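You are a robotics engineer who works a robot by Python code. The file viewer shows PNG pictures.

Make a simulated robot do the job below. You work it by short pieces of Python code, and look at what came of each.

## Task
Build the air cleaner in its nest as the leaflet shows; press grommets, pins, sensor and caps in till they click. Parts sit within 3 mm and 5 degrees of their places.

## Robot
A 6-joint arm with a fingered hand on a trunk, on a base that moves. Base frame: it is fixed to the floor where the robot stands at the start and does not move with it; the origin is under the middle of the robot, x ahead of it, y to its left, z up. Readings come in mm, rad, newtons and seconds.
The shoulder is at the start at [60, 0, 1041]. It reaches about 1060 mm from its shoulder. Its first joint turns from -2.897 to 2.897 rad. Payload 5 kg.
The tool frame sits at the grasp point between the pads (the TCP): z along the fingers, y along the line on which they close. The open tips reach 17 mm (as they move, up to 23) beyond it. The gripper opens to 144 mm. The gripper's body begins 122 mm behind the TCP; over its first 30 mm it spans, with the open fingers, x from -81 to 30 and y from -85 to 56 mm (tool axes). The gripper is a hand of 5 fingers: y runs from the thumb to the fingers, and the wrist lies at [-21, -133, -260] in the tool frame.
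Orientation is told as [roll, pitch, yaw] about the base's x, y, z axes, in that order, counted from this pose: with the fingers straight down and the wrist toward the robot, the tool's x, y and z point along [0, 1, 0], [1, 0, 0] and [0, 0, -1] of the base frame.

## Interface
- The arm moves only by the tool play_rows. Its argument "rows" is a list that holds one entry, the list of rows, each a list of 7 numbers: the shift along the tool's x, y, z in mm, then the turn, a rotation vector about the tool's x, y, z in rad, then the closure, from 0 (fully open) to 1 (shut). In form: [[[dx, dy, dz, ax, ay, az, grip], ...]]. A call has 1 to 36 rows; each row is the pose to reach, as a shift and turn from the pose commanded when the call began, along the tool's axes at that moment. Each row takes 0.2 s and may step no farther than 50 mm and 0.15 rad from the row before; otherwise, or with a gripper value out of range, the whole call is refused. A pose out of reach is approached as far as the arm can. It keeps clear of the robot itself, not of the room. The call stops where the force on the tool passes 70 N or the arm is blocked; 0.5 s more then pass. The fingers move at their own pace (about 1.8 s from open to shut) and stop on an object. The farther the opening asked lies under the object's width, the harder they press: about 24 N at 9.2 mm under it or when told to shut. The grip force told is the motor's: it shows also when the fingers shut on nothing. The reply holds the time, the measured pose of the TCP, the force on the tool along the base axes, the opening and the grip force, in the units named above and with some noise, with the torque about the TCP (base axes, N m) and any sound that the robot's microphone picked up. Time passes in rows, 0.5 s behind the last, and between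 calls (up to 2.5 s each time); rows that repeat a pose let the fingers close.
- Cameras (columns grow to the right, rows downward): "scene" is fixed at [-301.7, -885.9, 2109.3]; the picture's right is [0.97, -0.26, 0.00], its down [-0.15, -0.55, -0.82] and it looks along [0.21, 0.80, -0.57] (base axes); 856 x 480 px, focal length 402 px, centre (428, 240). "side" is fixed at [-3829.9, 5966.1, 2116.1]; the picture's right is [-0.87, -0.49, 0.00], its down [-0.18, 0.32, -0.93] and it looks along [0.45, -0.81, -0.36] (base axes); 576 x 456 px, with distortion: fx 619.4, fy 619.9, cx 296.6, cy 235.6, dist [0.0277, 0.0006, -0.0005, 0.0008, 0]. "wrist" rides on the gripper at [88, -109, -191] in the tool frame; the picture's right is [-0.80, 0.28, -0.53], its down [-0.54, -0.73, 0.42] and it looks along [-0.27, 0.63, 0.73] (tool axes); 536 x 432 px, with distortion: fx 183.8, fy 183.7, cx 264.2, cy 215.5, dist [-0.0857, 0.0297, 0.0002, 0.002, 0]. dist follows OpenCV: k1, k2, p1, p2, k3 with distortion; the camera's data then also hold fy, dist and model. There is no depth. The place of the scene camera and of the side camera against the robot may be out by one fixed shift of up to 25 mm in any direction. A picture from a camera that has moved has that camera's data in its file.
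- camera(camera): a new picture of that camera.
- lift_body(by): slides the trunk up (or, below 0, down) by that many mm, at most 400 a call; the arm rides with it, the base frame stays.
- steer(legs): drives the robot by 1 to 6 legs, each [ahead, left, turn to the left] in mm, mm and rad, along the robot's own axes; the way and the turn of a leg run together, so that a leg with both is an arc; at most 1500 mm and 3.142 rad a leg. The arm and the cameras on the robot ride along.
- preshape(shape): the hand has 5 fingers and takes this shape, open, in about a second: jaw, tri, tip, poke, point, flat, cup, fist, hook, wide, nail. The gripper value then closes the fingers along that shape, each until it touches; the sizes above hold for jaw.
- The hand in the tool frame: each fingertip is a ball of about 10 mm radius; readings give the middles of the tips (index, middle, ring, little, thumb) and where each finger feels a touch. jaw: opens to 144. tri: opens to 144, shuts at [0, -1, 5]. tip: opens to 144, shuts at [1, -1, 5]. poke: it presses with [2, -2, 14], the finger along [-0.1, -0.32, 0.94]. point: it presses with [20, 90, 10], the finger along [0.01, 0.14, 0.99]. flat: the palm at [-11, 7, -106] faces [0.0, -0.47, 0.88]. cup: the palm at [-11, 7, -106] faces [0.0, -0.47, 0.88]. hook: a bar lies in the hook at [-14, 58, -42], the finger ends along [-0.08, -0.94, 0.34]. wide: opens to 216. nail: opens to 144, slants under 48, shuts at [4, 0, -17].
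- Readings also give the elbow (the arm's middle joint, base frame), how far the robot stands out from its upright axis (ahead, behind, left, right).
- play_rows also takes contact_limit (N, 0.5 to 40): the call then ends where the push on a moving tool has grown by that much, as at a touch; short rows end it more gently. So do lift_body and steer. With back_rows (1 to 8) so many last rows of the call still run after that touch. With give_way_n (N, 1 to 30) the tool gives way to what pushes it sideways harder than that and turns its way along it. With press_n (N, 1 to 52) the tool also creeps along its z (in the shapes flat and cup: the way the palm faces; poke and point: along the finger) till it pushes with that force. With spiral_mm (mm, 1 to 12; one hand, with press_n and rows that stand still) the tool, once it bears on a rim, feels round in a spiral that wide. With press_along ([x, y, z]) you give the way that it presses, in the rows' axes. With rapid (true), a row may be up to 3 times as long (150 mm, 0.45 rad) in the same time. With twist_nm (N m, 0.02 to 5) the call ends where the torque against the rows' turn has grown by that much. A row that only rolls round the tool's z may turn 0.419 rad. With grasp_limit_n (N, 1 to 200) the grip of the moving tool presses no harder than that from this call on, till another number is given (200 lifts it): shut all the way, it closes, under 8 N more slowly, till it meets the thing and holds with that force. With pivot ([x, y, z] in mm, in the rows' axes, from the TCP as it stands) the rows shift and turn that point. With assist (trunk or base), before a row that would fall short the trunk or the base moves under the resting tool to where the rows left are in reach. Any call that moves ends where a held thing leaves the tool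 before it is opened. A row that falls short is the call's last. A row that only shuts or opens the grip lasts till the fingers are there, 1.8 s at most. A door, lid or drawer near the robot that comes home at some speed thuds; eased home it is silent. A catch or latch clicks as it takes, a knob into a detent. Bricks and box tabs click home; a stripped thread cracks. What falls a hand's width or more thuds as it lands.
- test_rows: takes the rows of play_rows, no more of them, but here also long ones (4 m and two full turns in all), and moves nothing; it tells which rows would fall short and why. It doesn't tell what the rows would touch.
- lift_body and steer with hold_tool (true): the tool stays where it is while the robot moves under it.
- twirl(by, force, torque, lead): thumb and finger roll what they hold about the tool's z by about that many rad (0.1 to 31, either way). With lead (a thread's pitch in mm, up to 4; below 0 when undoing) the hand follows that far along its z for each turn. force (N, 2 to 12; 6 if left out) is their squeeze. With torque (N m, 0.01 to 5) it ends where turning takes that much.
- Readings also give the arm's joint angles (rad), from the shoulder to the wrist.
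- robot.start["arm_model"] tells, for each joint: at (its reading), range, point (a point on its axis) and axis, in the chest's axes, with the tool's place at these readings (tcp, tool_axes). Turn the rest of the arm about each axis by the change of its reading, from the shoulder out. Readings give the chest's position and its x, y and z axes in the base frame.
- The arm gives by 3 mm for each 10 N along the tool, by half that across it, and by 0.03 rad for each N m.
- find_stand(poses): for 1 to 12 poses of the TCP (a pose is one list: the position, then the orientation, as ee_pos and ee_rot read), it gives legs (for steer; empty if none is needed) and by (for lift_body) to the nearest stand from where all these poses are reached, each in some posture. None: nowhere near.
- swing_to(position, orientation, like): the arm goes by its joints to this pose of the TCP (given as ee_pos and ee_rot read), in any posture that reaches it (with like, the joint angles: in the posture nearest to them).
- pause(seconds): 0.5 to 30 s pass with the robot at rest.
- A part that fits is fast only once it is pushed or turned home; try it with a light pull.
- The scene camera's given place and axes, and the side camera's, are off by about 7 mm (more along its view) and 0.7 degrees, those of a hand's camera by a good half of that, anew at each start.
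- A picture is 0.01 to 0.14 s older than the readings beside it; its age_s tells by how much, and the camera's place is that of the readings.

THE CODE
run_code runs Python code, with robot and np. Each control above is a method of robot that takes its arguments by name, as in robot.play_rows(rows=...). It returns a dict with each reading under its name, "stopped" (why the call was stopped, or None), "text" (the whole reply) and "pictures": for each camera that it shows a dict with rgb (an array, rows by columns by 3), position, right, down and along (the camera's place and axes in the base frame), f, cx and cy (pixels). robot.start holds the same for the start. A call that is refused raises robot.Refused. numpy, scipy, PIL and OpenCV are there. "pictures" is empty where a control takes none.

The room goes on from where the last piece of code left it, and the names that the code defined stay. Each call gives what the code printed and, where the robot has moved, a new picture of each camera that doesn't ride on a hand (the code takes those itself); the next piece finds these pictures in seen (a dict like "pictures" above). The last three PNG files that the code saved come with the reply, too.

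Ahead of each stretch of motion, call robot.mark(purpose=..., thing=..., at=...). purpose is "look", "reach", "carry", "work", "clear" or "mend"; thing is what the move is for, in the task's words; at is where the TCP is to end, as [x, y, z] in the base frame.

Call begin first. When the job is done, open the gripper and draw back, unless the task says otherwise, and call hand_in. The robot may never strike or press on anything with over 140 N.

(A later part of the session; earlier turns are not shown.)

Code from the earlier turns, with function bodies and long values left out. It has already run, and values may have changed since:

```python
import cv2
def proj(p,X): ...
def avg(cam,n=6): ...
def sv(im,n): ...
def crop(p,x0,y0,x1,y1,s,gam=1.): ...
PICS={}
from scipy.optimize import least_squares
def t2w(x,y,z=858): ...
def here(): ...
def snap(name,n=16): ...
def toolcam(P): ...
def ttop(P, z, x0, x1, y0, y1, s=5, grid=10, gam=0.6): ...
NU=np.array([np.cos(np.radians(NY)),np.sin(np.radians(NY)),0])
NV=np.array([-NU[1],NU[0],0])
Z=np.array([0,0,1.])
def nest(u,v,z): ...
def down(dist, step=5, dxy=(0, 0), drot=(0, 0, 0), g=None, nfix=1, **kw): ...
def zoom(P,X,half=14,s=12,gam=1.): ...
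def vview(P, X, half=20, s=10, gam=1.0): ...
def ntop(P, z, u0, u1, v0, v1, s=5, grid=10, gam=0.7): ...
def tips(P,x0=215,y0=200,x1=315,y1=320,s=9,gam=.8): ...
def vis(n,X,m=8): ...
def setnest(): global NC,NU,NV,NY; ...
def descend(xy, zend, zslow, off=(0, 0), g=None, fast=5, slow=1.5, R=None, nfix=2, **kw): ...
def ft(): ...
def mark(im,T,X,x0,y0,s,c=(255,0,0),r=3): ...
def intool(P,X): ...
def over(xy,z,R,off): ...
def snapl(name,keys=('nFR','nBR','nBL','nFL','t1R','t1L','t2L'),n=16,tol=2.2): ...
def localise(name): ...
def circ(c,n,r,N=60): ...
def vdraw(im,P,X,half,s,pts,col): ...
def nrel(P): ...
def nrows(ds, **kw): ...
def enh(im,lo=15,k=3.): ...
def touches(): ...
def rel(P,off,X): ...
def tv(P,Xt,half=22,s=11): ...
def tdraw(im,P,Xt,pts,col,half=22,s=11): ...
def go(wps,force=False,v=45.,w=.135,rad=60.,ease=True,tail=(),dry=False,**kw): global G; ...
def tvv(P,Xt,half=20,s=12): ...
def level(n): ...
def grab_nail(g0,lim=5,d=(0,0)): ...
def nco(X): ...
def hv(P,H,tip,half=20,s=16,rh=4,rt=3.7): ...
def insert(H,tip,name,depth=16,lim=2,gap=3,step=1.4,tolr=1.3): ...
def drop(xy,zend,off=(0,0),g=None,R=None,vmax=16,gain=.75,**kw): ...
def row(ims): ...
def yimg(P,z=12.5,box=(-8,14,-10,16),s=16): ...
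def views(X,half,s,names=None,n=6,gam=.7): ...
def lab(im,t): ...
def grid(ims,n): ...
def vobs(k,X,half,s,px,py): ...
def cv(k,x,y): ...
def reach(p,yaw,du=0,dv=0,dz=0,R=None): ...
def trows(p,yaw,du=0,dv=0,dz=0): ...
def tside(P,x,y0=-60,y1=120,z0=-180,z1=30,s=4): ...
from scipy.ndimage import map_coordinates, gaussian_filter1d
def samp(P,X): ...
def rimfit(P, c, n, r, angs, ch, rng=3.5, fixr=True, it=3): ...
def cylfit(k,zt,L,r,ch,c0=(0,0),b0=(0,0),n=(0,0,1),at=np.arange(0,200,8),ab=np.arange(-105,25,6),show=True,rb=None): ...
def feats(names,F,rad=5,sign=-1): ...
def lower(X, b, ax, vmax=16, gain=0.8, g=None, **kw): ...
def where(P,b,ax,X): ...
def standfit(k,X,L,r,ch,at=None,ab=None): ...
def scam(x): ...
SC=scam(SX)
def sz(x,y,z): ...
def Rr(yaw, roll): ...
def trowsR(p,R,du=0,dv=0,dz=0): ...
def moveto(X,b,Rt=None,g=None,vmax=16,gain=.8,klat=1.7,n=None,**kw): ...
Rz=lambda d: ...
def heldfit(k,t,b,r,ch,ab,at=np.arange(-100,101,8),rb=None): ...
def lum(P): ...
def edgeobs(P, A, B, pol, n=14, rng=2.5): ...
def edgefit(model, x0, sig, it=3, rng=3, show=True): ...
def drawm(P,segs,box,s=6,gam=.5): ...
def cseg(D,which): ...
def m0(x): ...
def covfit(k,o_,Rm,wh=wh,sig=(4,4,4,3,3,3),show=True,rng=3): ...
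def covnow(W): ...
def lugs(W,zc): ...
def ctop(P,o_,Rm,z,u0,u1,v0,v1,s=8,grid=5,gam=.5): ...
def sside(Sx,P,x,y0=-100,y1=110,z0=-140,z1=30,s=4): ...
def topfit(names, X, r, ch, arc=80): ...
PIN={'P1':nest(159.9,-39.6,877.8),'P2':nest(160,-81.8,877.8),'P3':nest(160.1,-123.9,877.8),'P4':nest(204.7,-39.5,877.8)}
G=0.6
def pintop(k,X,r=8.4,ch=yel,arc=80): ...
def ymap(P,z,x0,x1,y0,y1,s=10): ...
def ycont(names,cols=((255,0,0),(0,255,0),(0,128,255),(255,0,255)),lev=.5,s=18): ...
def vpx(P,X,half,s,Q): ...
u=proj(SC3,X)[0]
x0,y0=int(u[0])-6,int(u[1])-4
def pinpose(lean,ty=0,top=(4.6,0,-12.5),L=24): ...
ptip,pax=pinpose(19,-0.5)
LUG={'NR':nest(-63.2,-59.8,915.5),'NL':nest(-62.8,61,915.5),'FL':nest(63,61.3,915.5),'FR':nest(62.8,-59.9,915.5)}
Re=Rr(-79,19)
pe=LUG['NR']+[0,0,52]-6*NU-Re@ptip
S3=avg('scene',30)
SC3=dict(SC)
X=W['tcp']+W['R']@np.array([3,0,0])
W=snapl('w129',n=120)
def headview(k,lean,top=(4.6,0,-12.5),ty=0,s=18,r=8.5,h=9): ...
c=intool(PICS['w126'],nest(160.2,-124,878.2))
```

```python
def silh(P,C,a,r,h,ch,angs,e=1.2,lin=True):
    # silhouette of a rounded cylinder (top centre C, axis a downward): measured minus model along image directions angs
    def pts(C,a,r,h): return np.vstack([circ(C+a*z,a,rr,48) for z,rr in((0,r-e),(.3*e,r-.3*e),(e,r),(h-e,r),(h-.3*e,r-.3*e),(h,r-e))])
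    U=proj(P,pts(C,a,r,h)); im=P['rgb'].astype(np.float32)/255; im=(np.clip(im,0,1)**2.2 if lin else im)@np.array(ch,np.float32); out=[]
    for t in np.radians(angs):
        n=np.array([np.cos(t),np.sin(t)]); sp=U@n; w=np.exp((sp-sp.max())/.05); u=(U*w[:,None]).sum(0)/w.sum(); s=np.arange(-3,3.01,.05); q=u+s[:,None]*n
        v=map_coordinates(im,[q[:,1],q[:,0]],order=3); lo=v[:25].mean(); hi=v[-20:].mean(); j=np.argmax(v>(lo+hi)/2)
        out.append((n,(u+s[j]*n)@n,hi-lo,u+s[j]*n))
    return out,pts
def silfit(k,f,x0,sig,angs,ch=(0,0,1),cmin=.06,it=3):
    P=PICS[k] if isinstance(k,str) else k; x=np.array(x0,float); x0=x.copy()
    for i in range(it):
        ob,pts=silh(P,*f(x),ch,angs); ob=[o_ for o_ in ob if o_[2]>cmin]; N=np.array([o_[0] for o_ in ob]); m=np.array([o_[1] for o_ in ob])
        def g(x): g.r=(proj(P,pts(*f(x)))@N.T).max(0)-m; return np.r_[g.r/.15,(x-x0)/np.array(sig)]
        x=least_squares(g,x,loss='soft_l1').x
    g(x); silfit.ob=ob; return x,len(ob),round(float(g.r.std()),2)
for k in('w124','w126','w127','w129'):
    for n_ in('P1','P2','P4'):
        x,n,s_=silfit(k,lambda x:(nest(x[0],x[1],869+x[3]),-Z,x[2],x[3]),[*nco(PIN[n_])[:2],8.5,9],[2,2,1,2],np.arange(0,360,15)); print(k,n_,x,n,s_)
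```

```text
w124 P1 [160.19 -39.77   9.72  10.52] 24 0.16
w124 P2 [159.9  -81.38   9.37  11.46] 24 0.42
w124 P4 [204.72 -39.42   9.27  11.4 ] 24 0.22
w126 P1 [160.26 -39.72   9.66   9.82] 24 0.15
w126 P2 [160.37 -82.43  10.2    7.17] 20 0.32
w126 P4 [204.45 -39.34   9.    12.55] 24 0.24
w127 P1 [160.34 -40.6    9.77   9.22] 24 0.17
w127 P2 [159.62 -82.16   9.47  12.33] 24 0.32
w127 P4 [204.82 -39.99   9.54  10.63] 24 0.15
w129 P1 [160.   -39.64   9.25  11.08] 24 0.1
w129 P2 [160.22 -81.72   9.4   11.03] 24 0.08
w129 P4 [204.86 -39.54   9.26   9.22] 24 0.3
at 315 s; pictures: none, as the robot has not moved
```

```python
silh.__defaults__=(1.2,False)
res=[]
for k in('w124','w126','w127','w129'):
    for n_ in('P1','P2','P4'):
        x,n,s_=silfit(k,lambda x:(nest(x[0],x[1],868+x[3]),-Z,x[2],x[3]),[*nco(PIN[n_])[:2],8.5,9],[2,2,1,2],np.arange(0,360,15),cmin=.2); res.append(x); print(k,n_,x,n,s_)
print(np.median(res,0))
def heldpin(k,angs,x0=(4,0,-12.3,12,0),r=8.9,h=10,cmin=.2):
    T=toolcam(PICS[k])
    def f(x):
        tp,a=pinpose(x[3],x[4],x[:3]); return np.array(x[:3]),a,r,h
    x,n,s_=silfit(T,f,x0,[2,.5,.7,10,1.2],angs,cmin=cmin); print(k,x,n,s_,'tip',pinpose(x[3],x[4],x[:3])[0])
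    im=np.ascontiguousarray(crop(PICS[k],245,225,285,265,14,.6))
    for o_ in silfit.ob: cv2.circle(im,(int((o_[3][0]+.5-245)*14),int((o_[3][1]+.5-225)*14)),2,(255,0,0),-1)
    for u in proj(T,silh(T,*f(x),(0,0,1),[])[1](*f(x))): cv2.circle(im,(int((u[0]+.5-245)*14),int((u[1]+.5-225)*14)),0,(0,0,255),-1)
    return x,im
ims=[heldpin(k,np.arange(0,360,10))[1] for k in('w126','w127','w129')]
sv(row(ims),'a.png')
```

```text
w124 P1 [159.6  -39.66   8.64  13.83] 24 0.21
w124 P2 [159.7  -80.68   7.92  12.84] 24 0.28
w124 P4 [205.16 -39.53   8.74  10.52] 24 0.25
w126 P1 [160.44 -39.8    9.18   9.53] 24 0.26
w126 P2 [160.15 -81.54   8.42  10.6 ] 22 0.43
w126 P4 [205.32 -39.66   8.63  11.28] 24 0.21
w127 P1 [160.24 -40.41   8.78  10.03] 24 0.25
w127 P2 [159.74 -81.1    8.    12.36] 24 0.25
w127 P4 [204.4  -39.9    8.23  13.29] 24 0.22
w129 P1 [160.95 -40.06   8.88   9.5 ] 24 0.21
w129 P2 [160.68 -82.02   8.59  10.27] 24 0.19
w129 P4 [205.72 -39.89   8.52   9.43] 24 0.2
[160.56 -39.98   8.61  10.56]
w126 [  2.71   0.28 -12.69  12.1    0.07] 3 0.25 tip [-2.32  0.36 10.77]
w127 [  4.86  -0.09 -12.41  14.05  -0.19] 2 0.17 tip [-0.97 -0.29 10.87]
w129 [  3.99  -0.56 -11.29  11.78  -0.01] 21 0.52 tip [-0.91 -0.57 12.2 ]
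at 315 s; pictures: a.png
```

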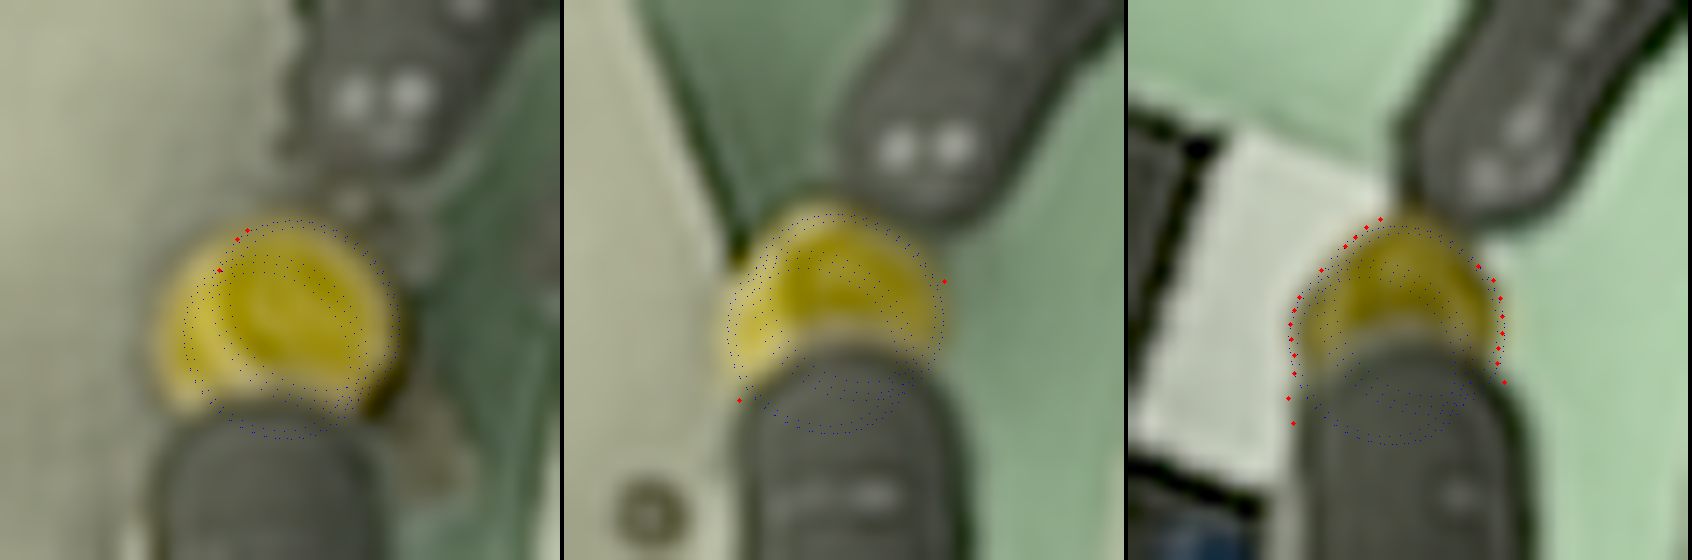

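```python
LUG['NR']=nest(-62.3,-59.6,915.5); LUG['NL']=nest(-62.2,61.3,915.5)
ptip,pax=pinpose(14.5,-0.4,(4.2,-0.3,-12))
print(ptip)
moveto(LUG['NR']+[0,0,4.5]-1*NU,ptip,Rr(-79,14),vmax=13,klat=1.25)
W=snapl('w130',n=60); e=where(W,ptip,pax,LUG['NR'])
sv(row([ntop(W,915.5,-85,-40,v-22,v+22,12,5,.5) for v in(60,-60)]),'a.png'); sv(row([heldpin('w130',np.arange(0,360,10))[1],crop(W,215,215,305,305,7,.5)]),'b.png')
```

```text
[-1.81 -0.7  11.23]
corr [ 3.37 -0.94] turn [-0.   -5.12  0.23] rows 6
t 316.8 p [379.  363.3 933. ] rpy [ 13.81  -0.17 -79.18] F [-0.4, 0.1, 0.2] w 11.6 gf 4.7 stop None | touch: [[4.4, 8.3, -11.5], -, -, -, [2.7, -9.2, -12.4]] / joints allow a turn about the tool's z of: [2.443, -0.349] / stops so far: 1, the hardest at 86 N
w130 ['t1R', 't2L'] [378.69 365.36 933.34] [ 13.84  -0.14 -79.18]
off [-2.59  0.38  6.49] lean [-0.63  0.84]
w130 [  4.03  -0.25 -10.95  11.84   0.11] 14 0.33 tip [-0.89 -0.14 12.54]
at 317 s; pictures: scene, side, a.png, b.png
```

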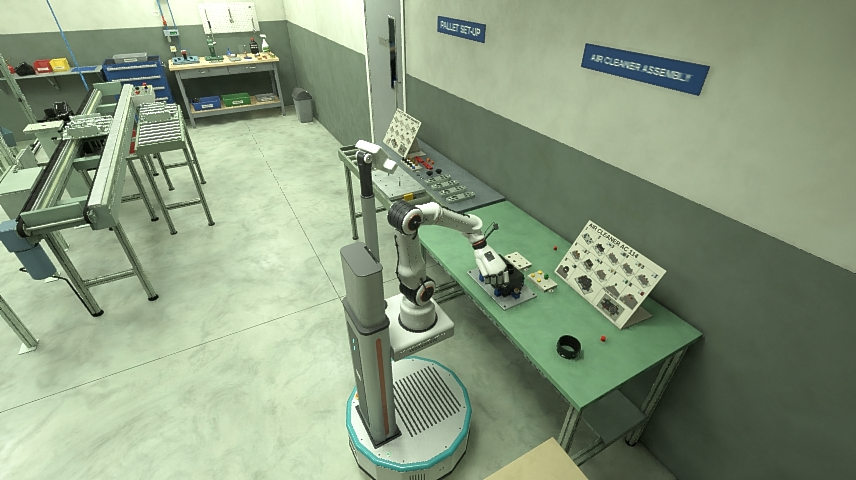

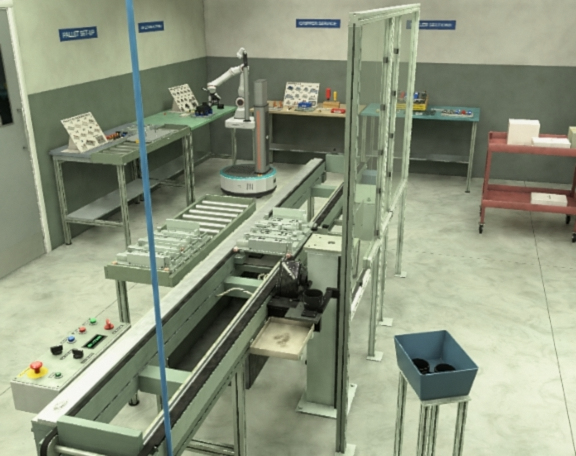

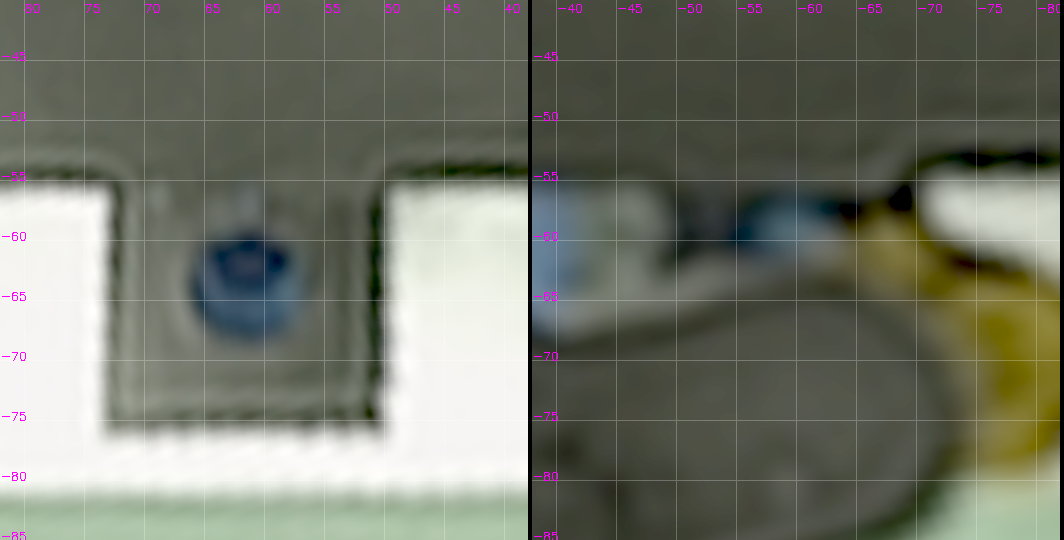

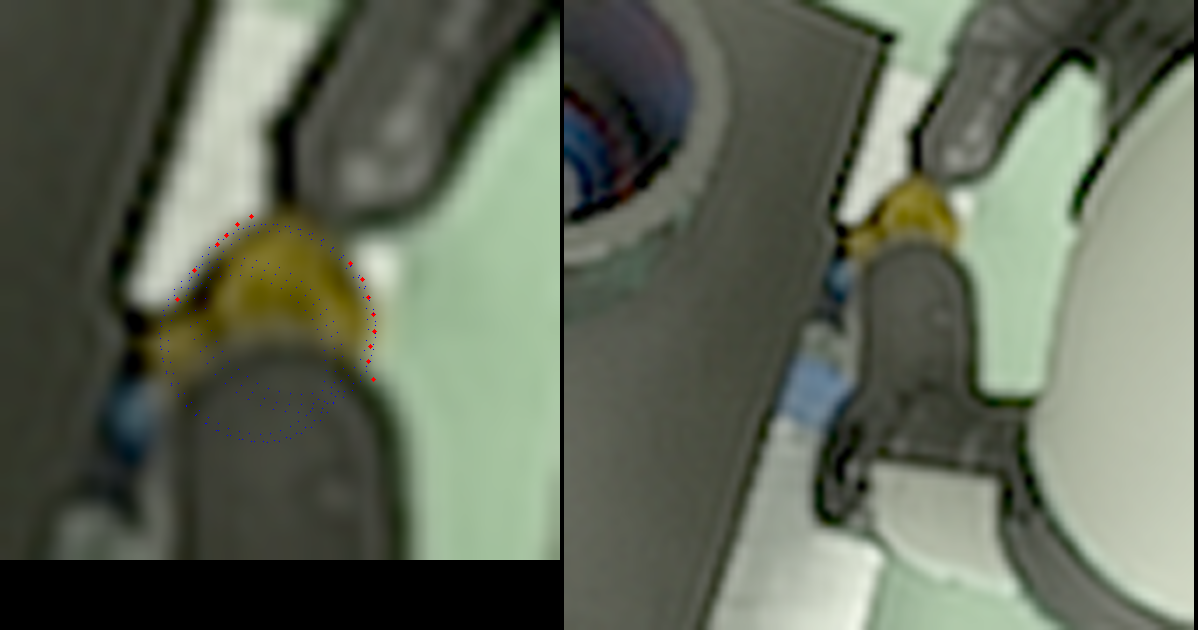

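```python
r=nrows([(0.5,-0.3,-z,G) for z in np.arange(1,23,1.5)],contact_limit=2.5); print(ft())
W=snapl('w131',n=60); e=where(W,ptip,pax,LUG['NR'])
sv(row([ntop(W,915.5,-85,-40,v-22,v+22,12,5,.5) for v in(60,-60)]),'a.png'); sv(row([heldpin('w131',np.arange(0,360,10))[1],crop(W,215,215,305,305,7,.5)]),'b.png')
```

```text
t 318.6 p [380.2 364.3 926.7] rpy [ 13.92  -0.17 -79.18] F [0.0, 0.4, 0.7] w 11.5 gf 5.2 stop stopped in row 7: the force on the tool changed by as much as was asked; the commanded pose now lies on the row's line, as far along as the tool got | touch: [[4.7, 8.2, -8.6], -, -, -, [2.9, -9.1, -9.5]] / joints allow a turn about the tool's z of: [2.443, -0.349] / stops so far: 1, the hardest at 86 N / stopped in row 7: the force on the tool changed by as much as was asked; the commanded pose now lies on the row's line, as far along as the tool got
(array([  4.9,  14.8, -16.2]), array([  4.3, -17.7, -18.2]))
w131 ['t1R', 't2L'] [379.56 364.09 927.5 ] [ 13.92  -0.13 -79.21]
off [-2.01 -1.05  0.66] lean [-0.55  0.84]
w131 [  5.1   -0.78 -10.67   2.24  -0.27] 10 0.2 tip [ 4.16 -1.05 13.31]
at 319 s; pictures: scene, side, a.png, b.png
```

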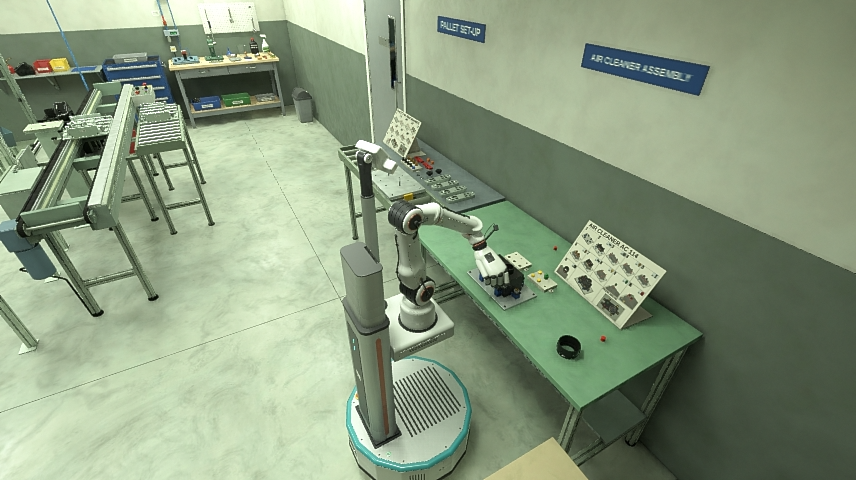

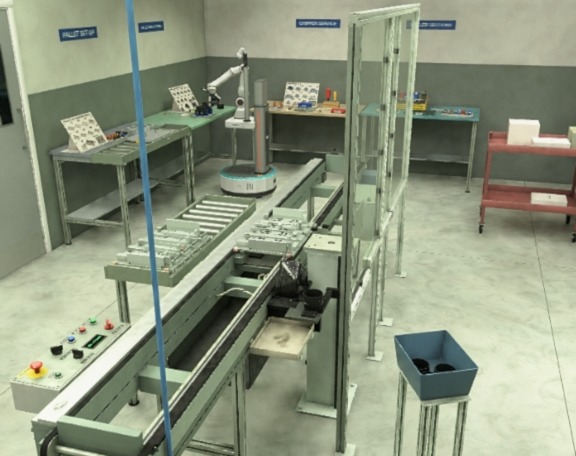

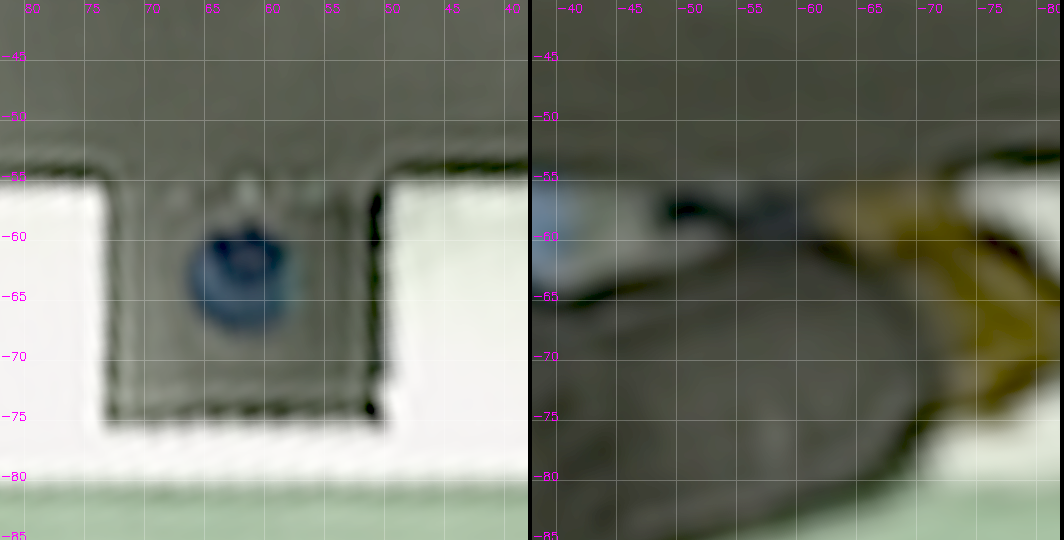

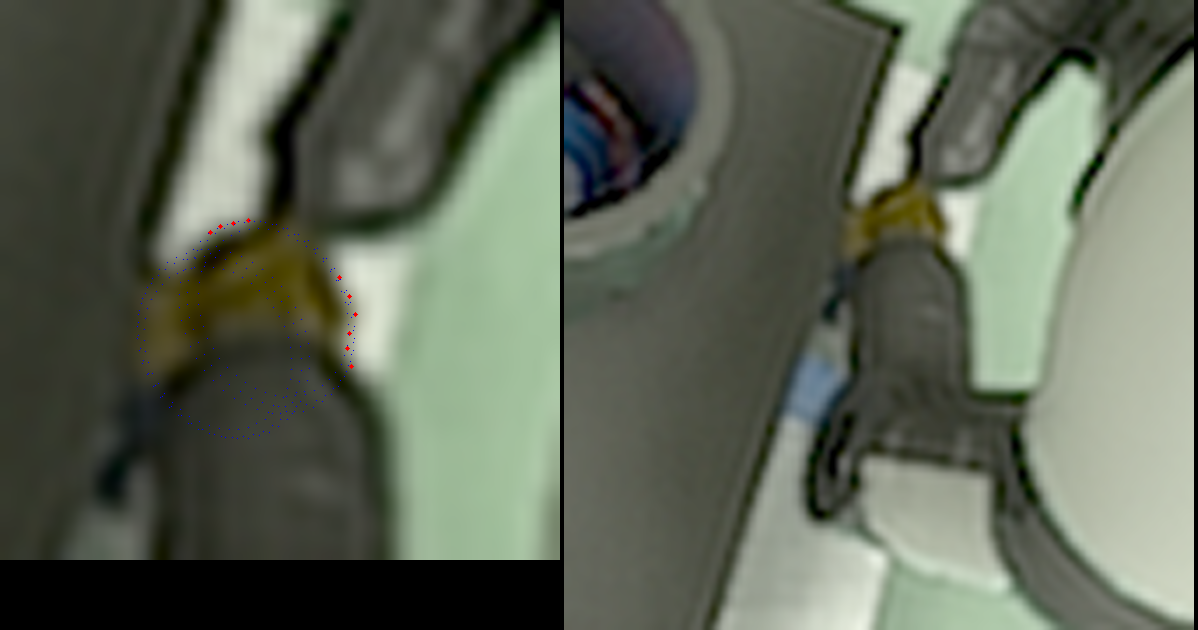

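```python
W=snapl('w132',n=120)
def big(k,s=16,g=.45): return np.ascontiguousarray((255*(ymap(PICS[k],-11,-12,26,-24,18,s)/255)**g).astype(np.uint8))
sv(row([ttop(PICS[k],-11,-14,28,-26,20,18,5,.45) for k in('w130','w132')]),'a.png')
S3=avg('scene',30); SC3=dict(SC); SC3['rgb']=S3['rgb']; X=LUG['NR']; sv(vview(SC3,X,60,7,.5),'b.png')
Sd=avg('side',30); u=proj(Sd,X)[0]; sv(crop(Sd,int(u[0])-25,int(u[1])-25,int(u[0])+25,int(u[1])+25,14),'c.png')
```

```text
w132 ['t1R', 't2L'] [379.56 364.09 927.5 ] [ 13.92  -0.13 -79.21]
at 319 s; pictures: a.png, b.png, c.png
```

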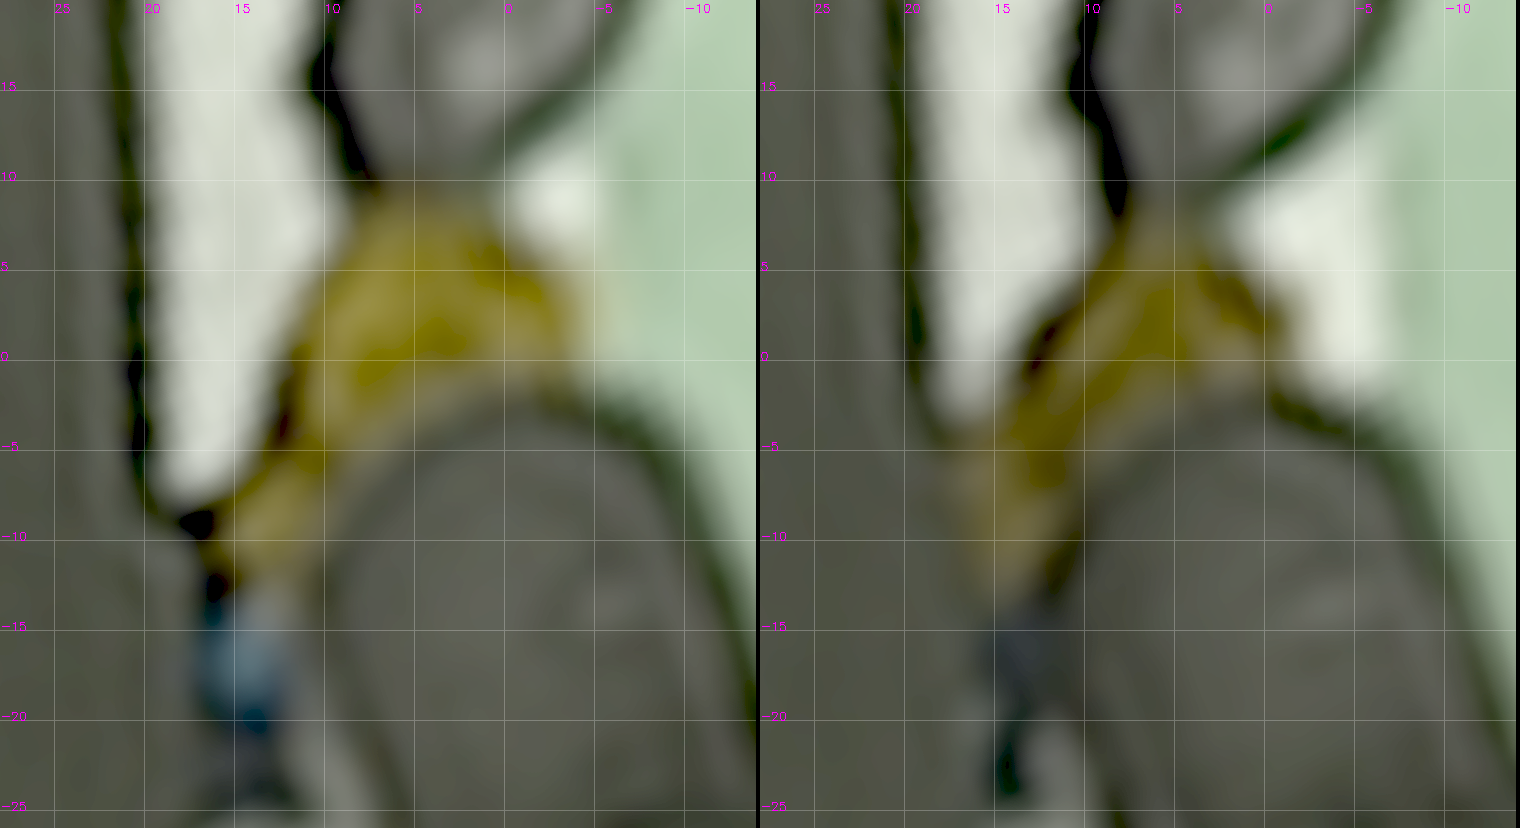

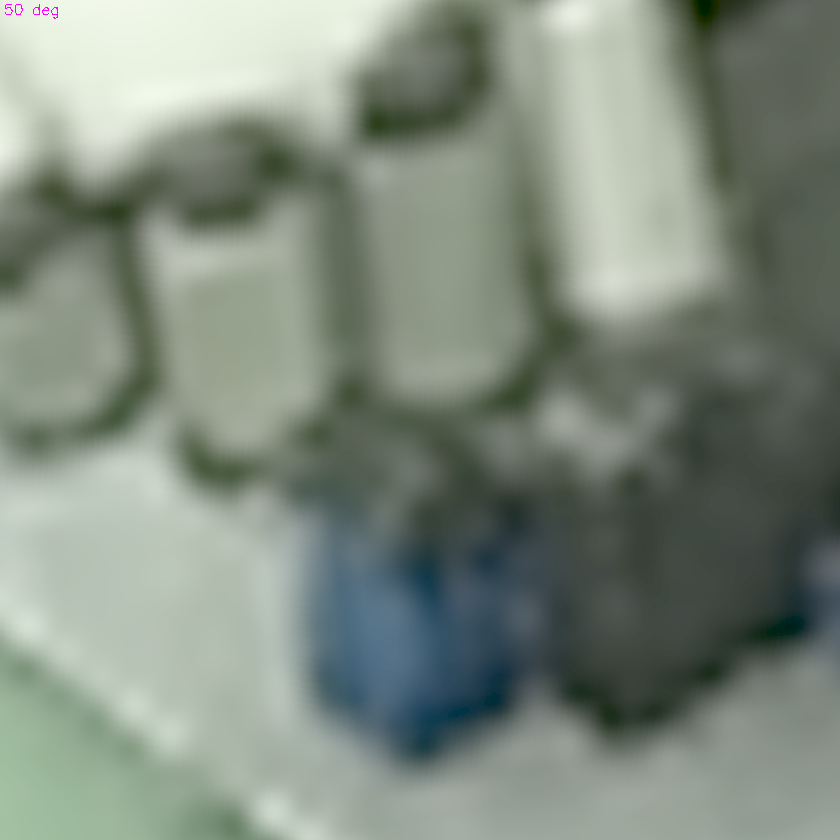

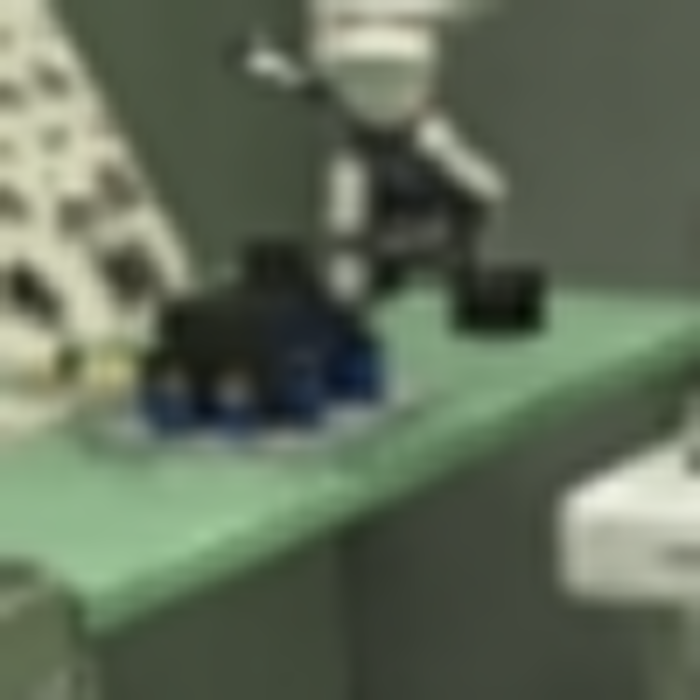

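```python
r=nrows([(0.3,0.5,-z,G) for z in np.arange(.8,13,1.2)],contact_limit=2.5); print(ft())
W=snapl('w133',n=80); e=where(W,ptip,pax,LUG['NR'])
sv(row([ttop(PICS[k],-11,-14,28,-26,20,18,5,.45) for k in('w132','w133')]),'a.png')
sv(row([ntop(W,915.5,-85,-40,v-22,v+22,12,5,.5) for v in(60,-60)]),'b.png')
```

```text
t 319.7 p [378.8 363.6 926.3] rpy [ 13.92  -0.17 -79.18] F [0.6, -0.5, 0.9] w 11.1 gf 5.1 stop stopped in row 3: the force on the tool changed by as much as was asked; the commanded pose now lies on the row's line, as far along as the tool got | touch: [[4.9, 8.6, -8.3], -, -, -, [4.6, -9.6, -9.8]] / joints allow a turn about the tool's z of: [2.443, -0.349] / stops so far: 1, the hardest at 86 N / stopped in row 3: the force on the tool changed by as much as was asked; the commanded pose now lies on the row's line, as far along as the tool got
(array([  4.9,  14.8, -16.2]), array([  4.2, -17.1, -17.8]))
w133 [] [378.85 364.21 926.03] [ 13.94  -0.14 -79.2 ]
off [-2.67 -0.77 -0.81] lean [-0.52  0.83]
at 320 s; pictures: scene, side, a.png, b.png
```

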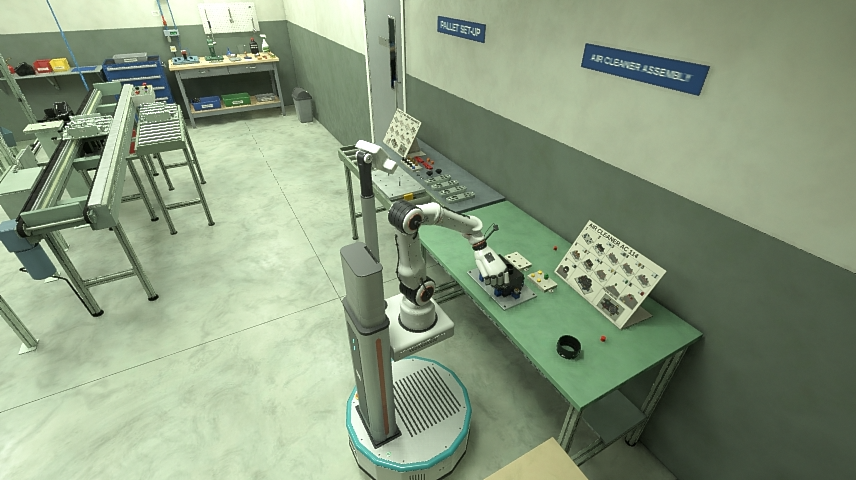

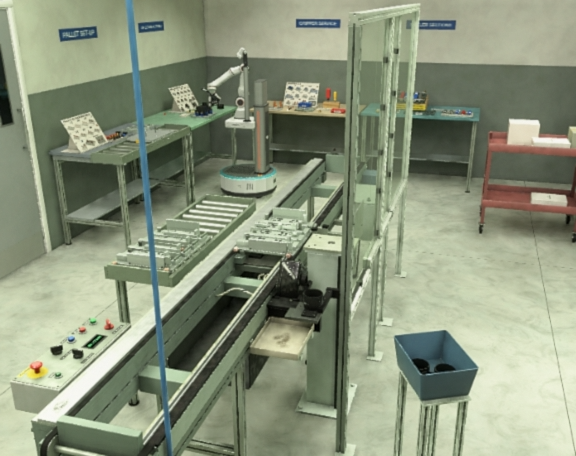

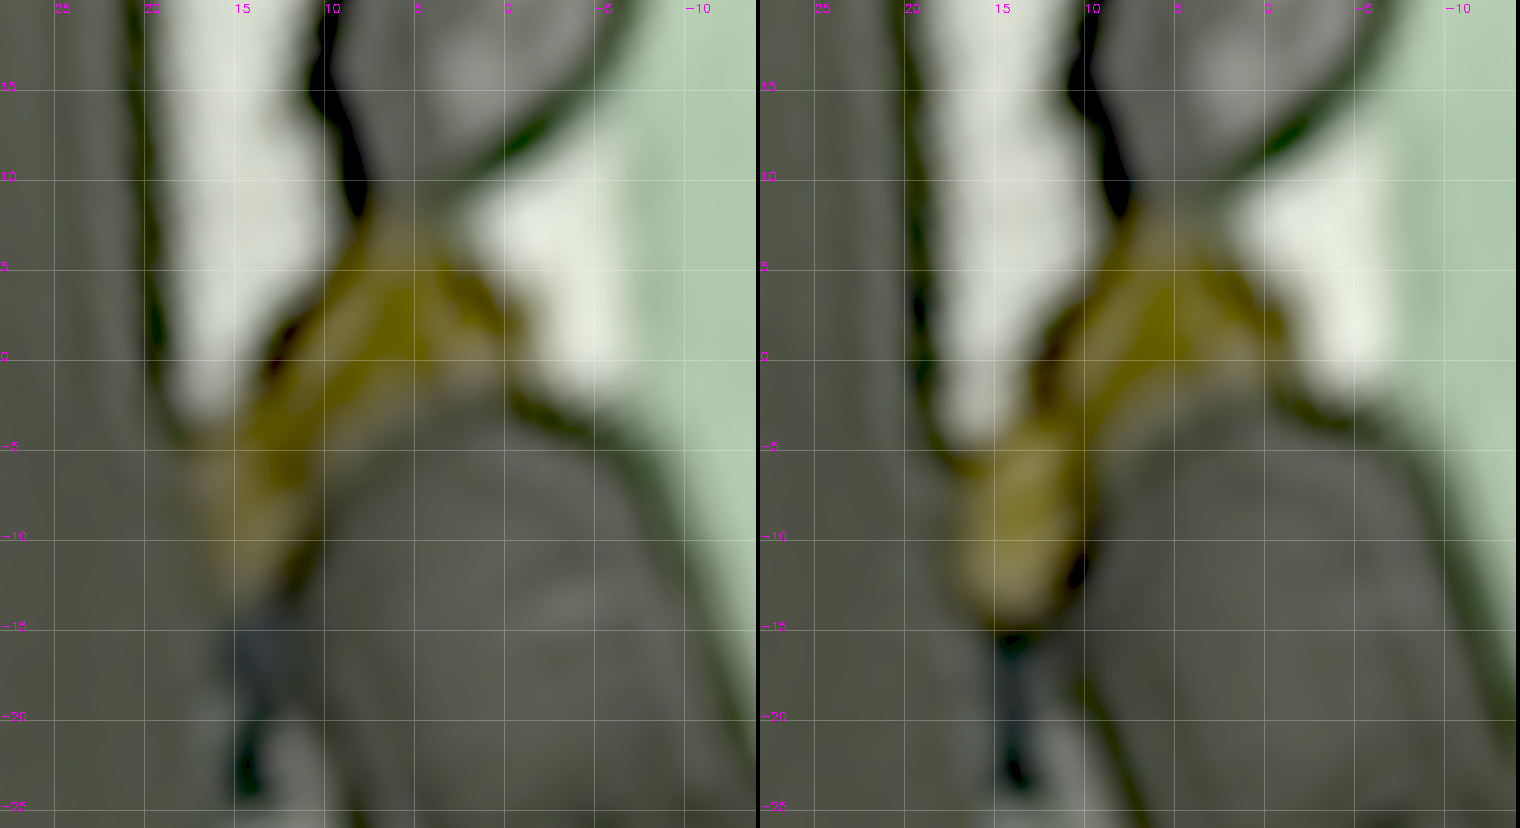

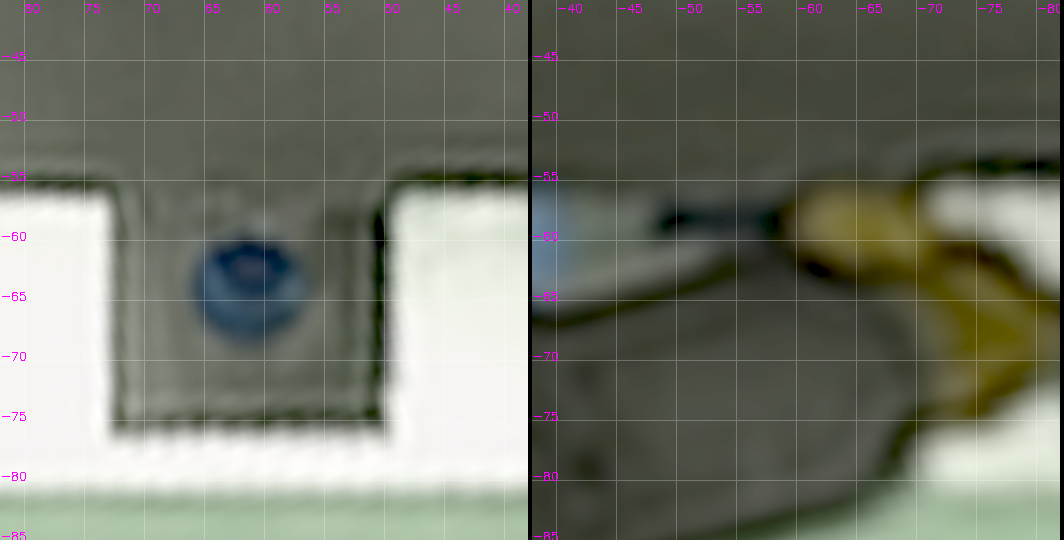

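```python
r=nrows([(0.6,0.5,-z,G) for z in np.arange(.6,8,.9)],contact_limit=5); print(ft())
W=snapl('w134',n=80); e=where(W,ptip,pax,LUG['NR'])
sv(row([ttop(PICS[k],-11,-14,28,-26,20,18,5,.45) for k in('w133','w134')]),'a.png')
sv(row([ntop(W,915.5,-85,-40,v-22,v+22,12,5,.5) for v in(60,-60)]),'b.png')
```

```text
t 322.2 p [381.1 364.  924. ] rpy [ 13.92  -0.17 -79.18] F [0.4, 0.9, 0.8] w 10.7 gf 4.9 stop stopped in row 9: the force on the tool changed by as much as was asked; the commanded pose now lies on the row's line, as far along as the tool got | touch: [[4.0, 7.9, -9.3], -, -, -, [4.3, -8.3, -9.5]] / joints allow a turn about the tool's z of: [2.443, -0.349] / stops so far: 1, the hardest at 86 N / stopped in row 9: the force on the tool changed by as much as was asked; the commanded pose now lies on the row's line, as far along as the tool got
(array([  2.8,  14.7, -16.5]), array([  3. , -16.8, -18. ]))
w134 ['t1R', 't2L'] [380.03 365.04 923.56] [ 13.94  -0.2  -79.15]
off [-1.34 -0.24 -3.28] lean [-0.53  0.77]
at 322 s; pictures: scene, side, a.png, b.png
```

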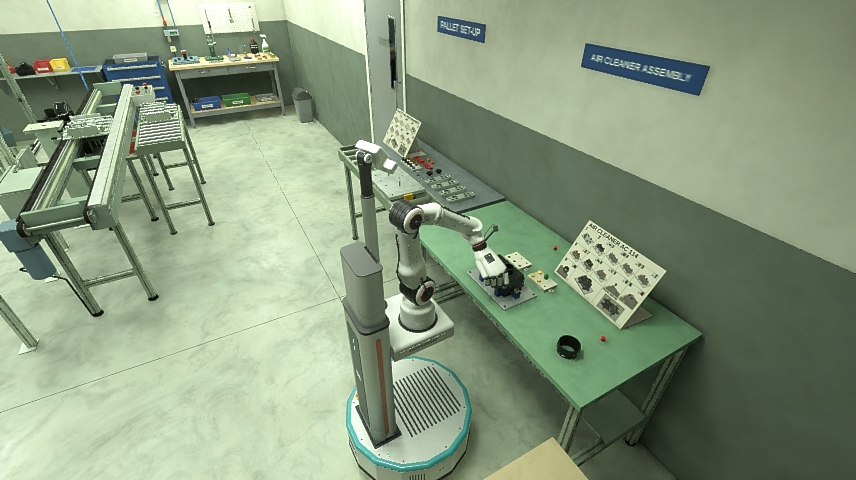

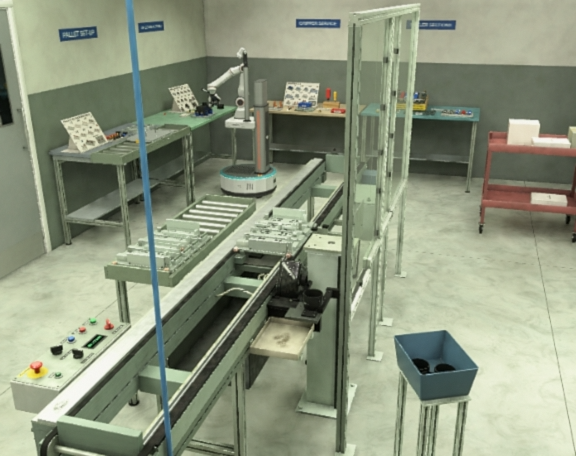

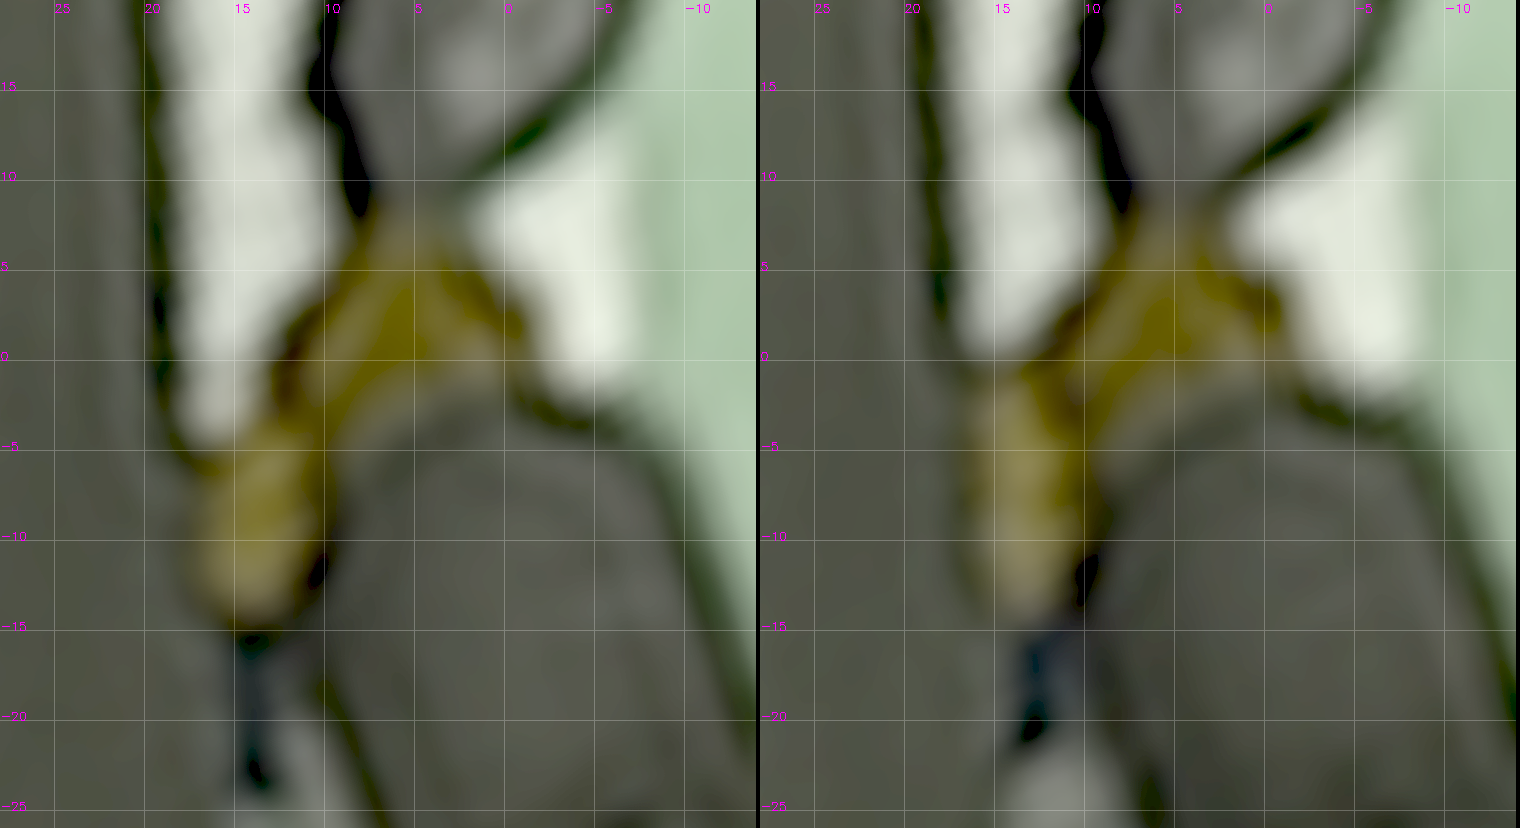

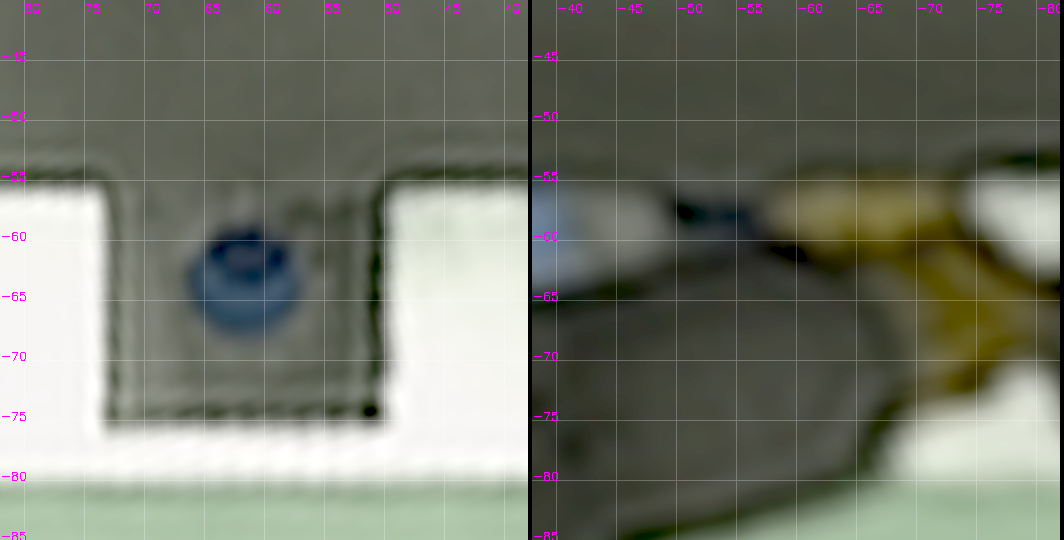

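```python
robot.mark(purpose="work", thing="pin 1", at=[380,365,916])
r=nrows([(0.2,0.1,-z,G) for z in np.arange(1,13.5,1.2)],contact_limit=14); print(ft())
W=snapl('w135',n=80); e=where(W,ptip,pax,LUG['NR'])
sv(row([ttop(PICS[k],-11,-14,28,-26,20,18,5,.45) for k in('w134','w135')]),'a.png')
```

```text
t 324.5 p [379.3 365.7 914. ] rpy [ 14.04  -0.23 -79.18] F [-1.2, -0.6, 12.9] w 13.3 gf 4.7 stop None | touch: [[4.9, 8.8, -11.6], -, -, -, [4.3, -9.4, -11.9]] / joints allow a turn about the tool's z of: [2.443, -0.175] / heard: snap / stops so far: 1, the hardest at 86 N
(array([  4. ,  15.4, -17. ]), array([  4.3, -17.2, -19. ]))
w135 ['t1R', 't2L'] [379.56 365.57 915.47] [ 14.16  -0.26 -79.16]
off [ -1.63   0.37 -11.37] lean [-0.31  0.71]
at 325 s; pictures: scene, side, a.png
```

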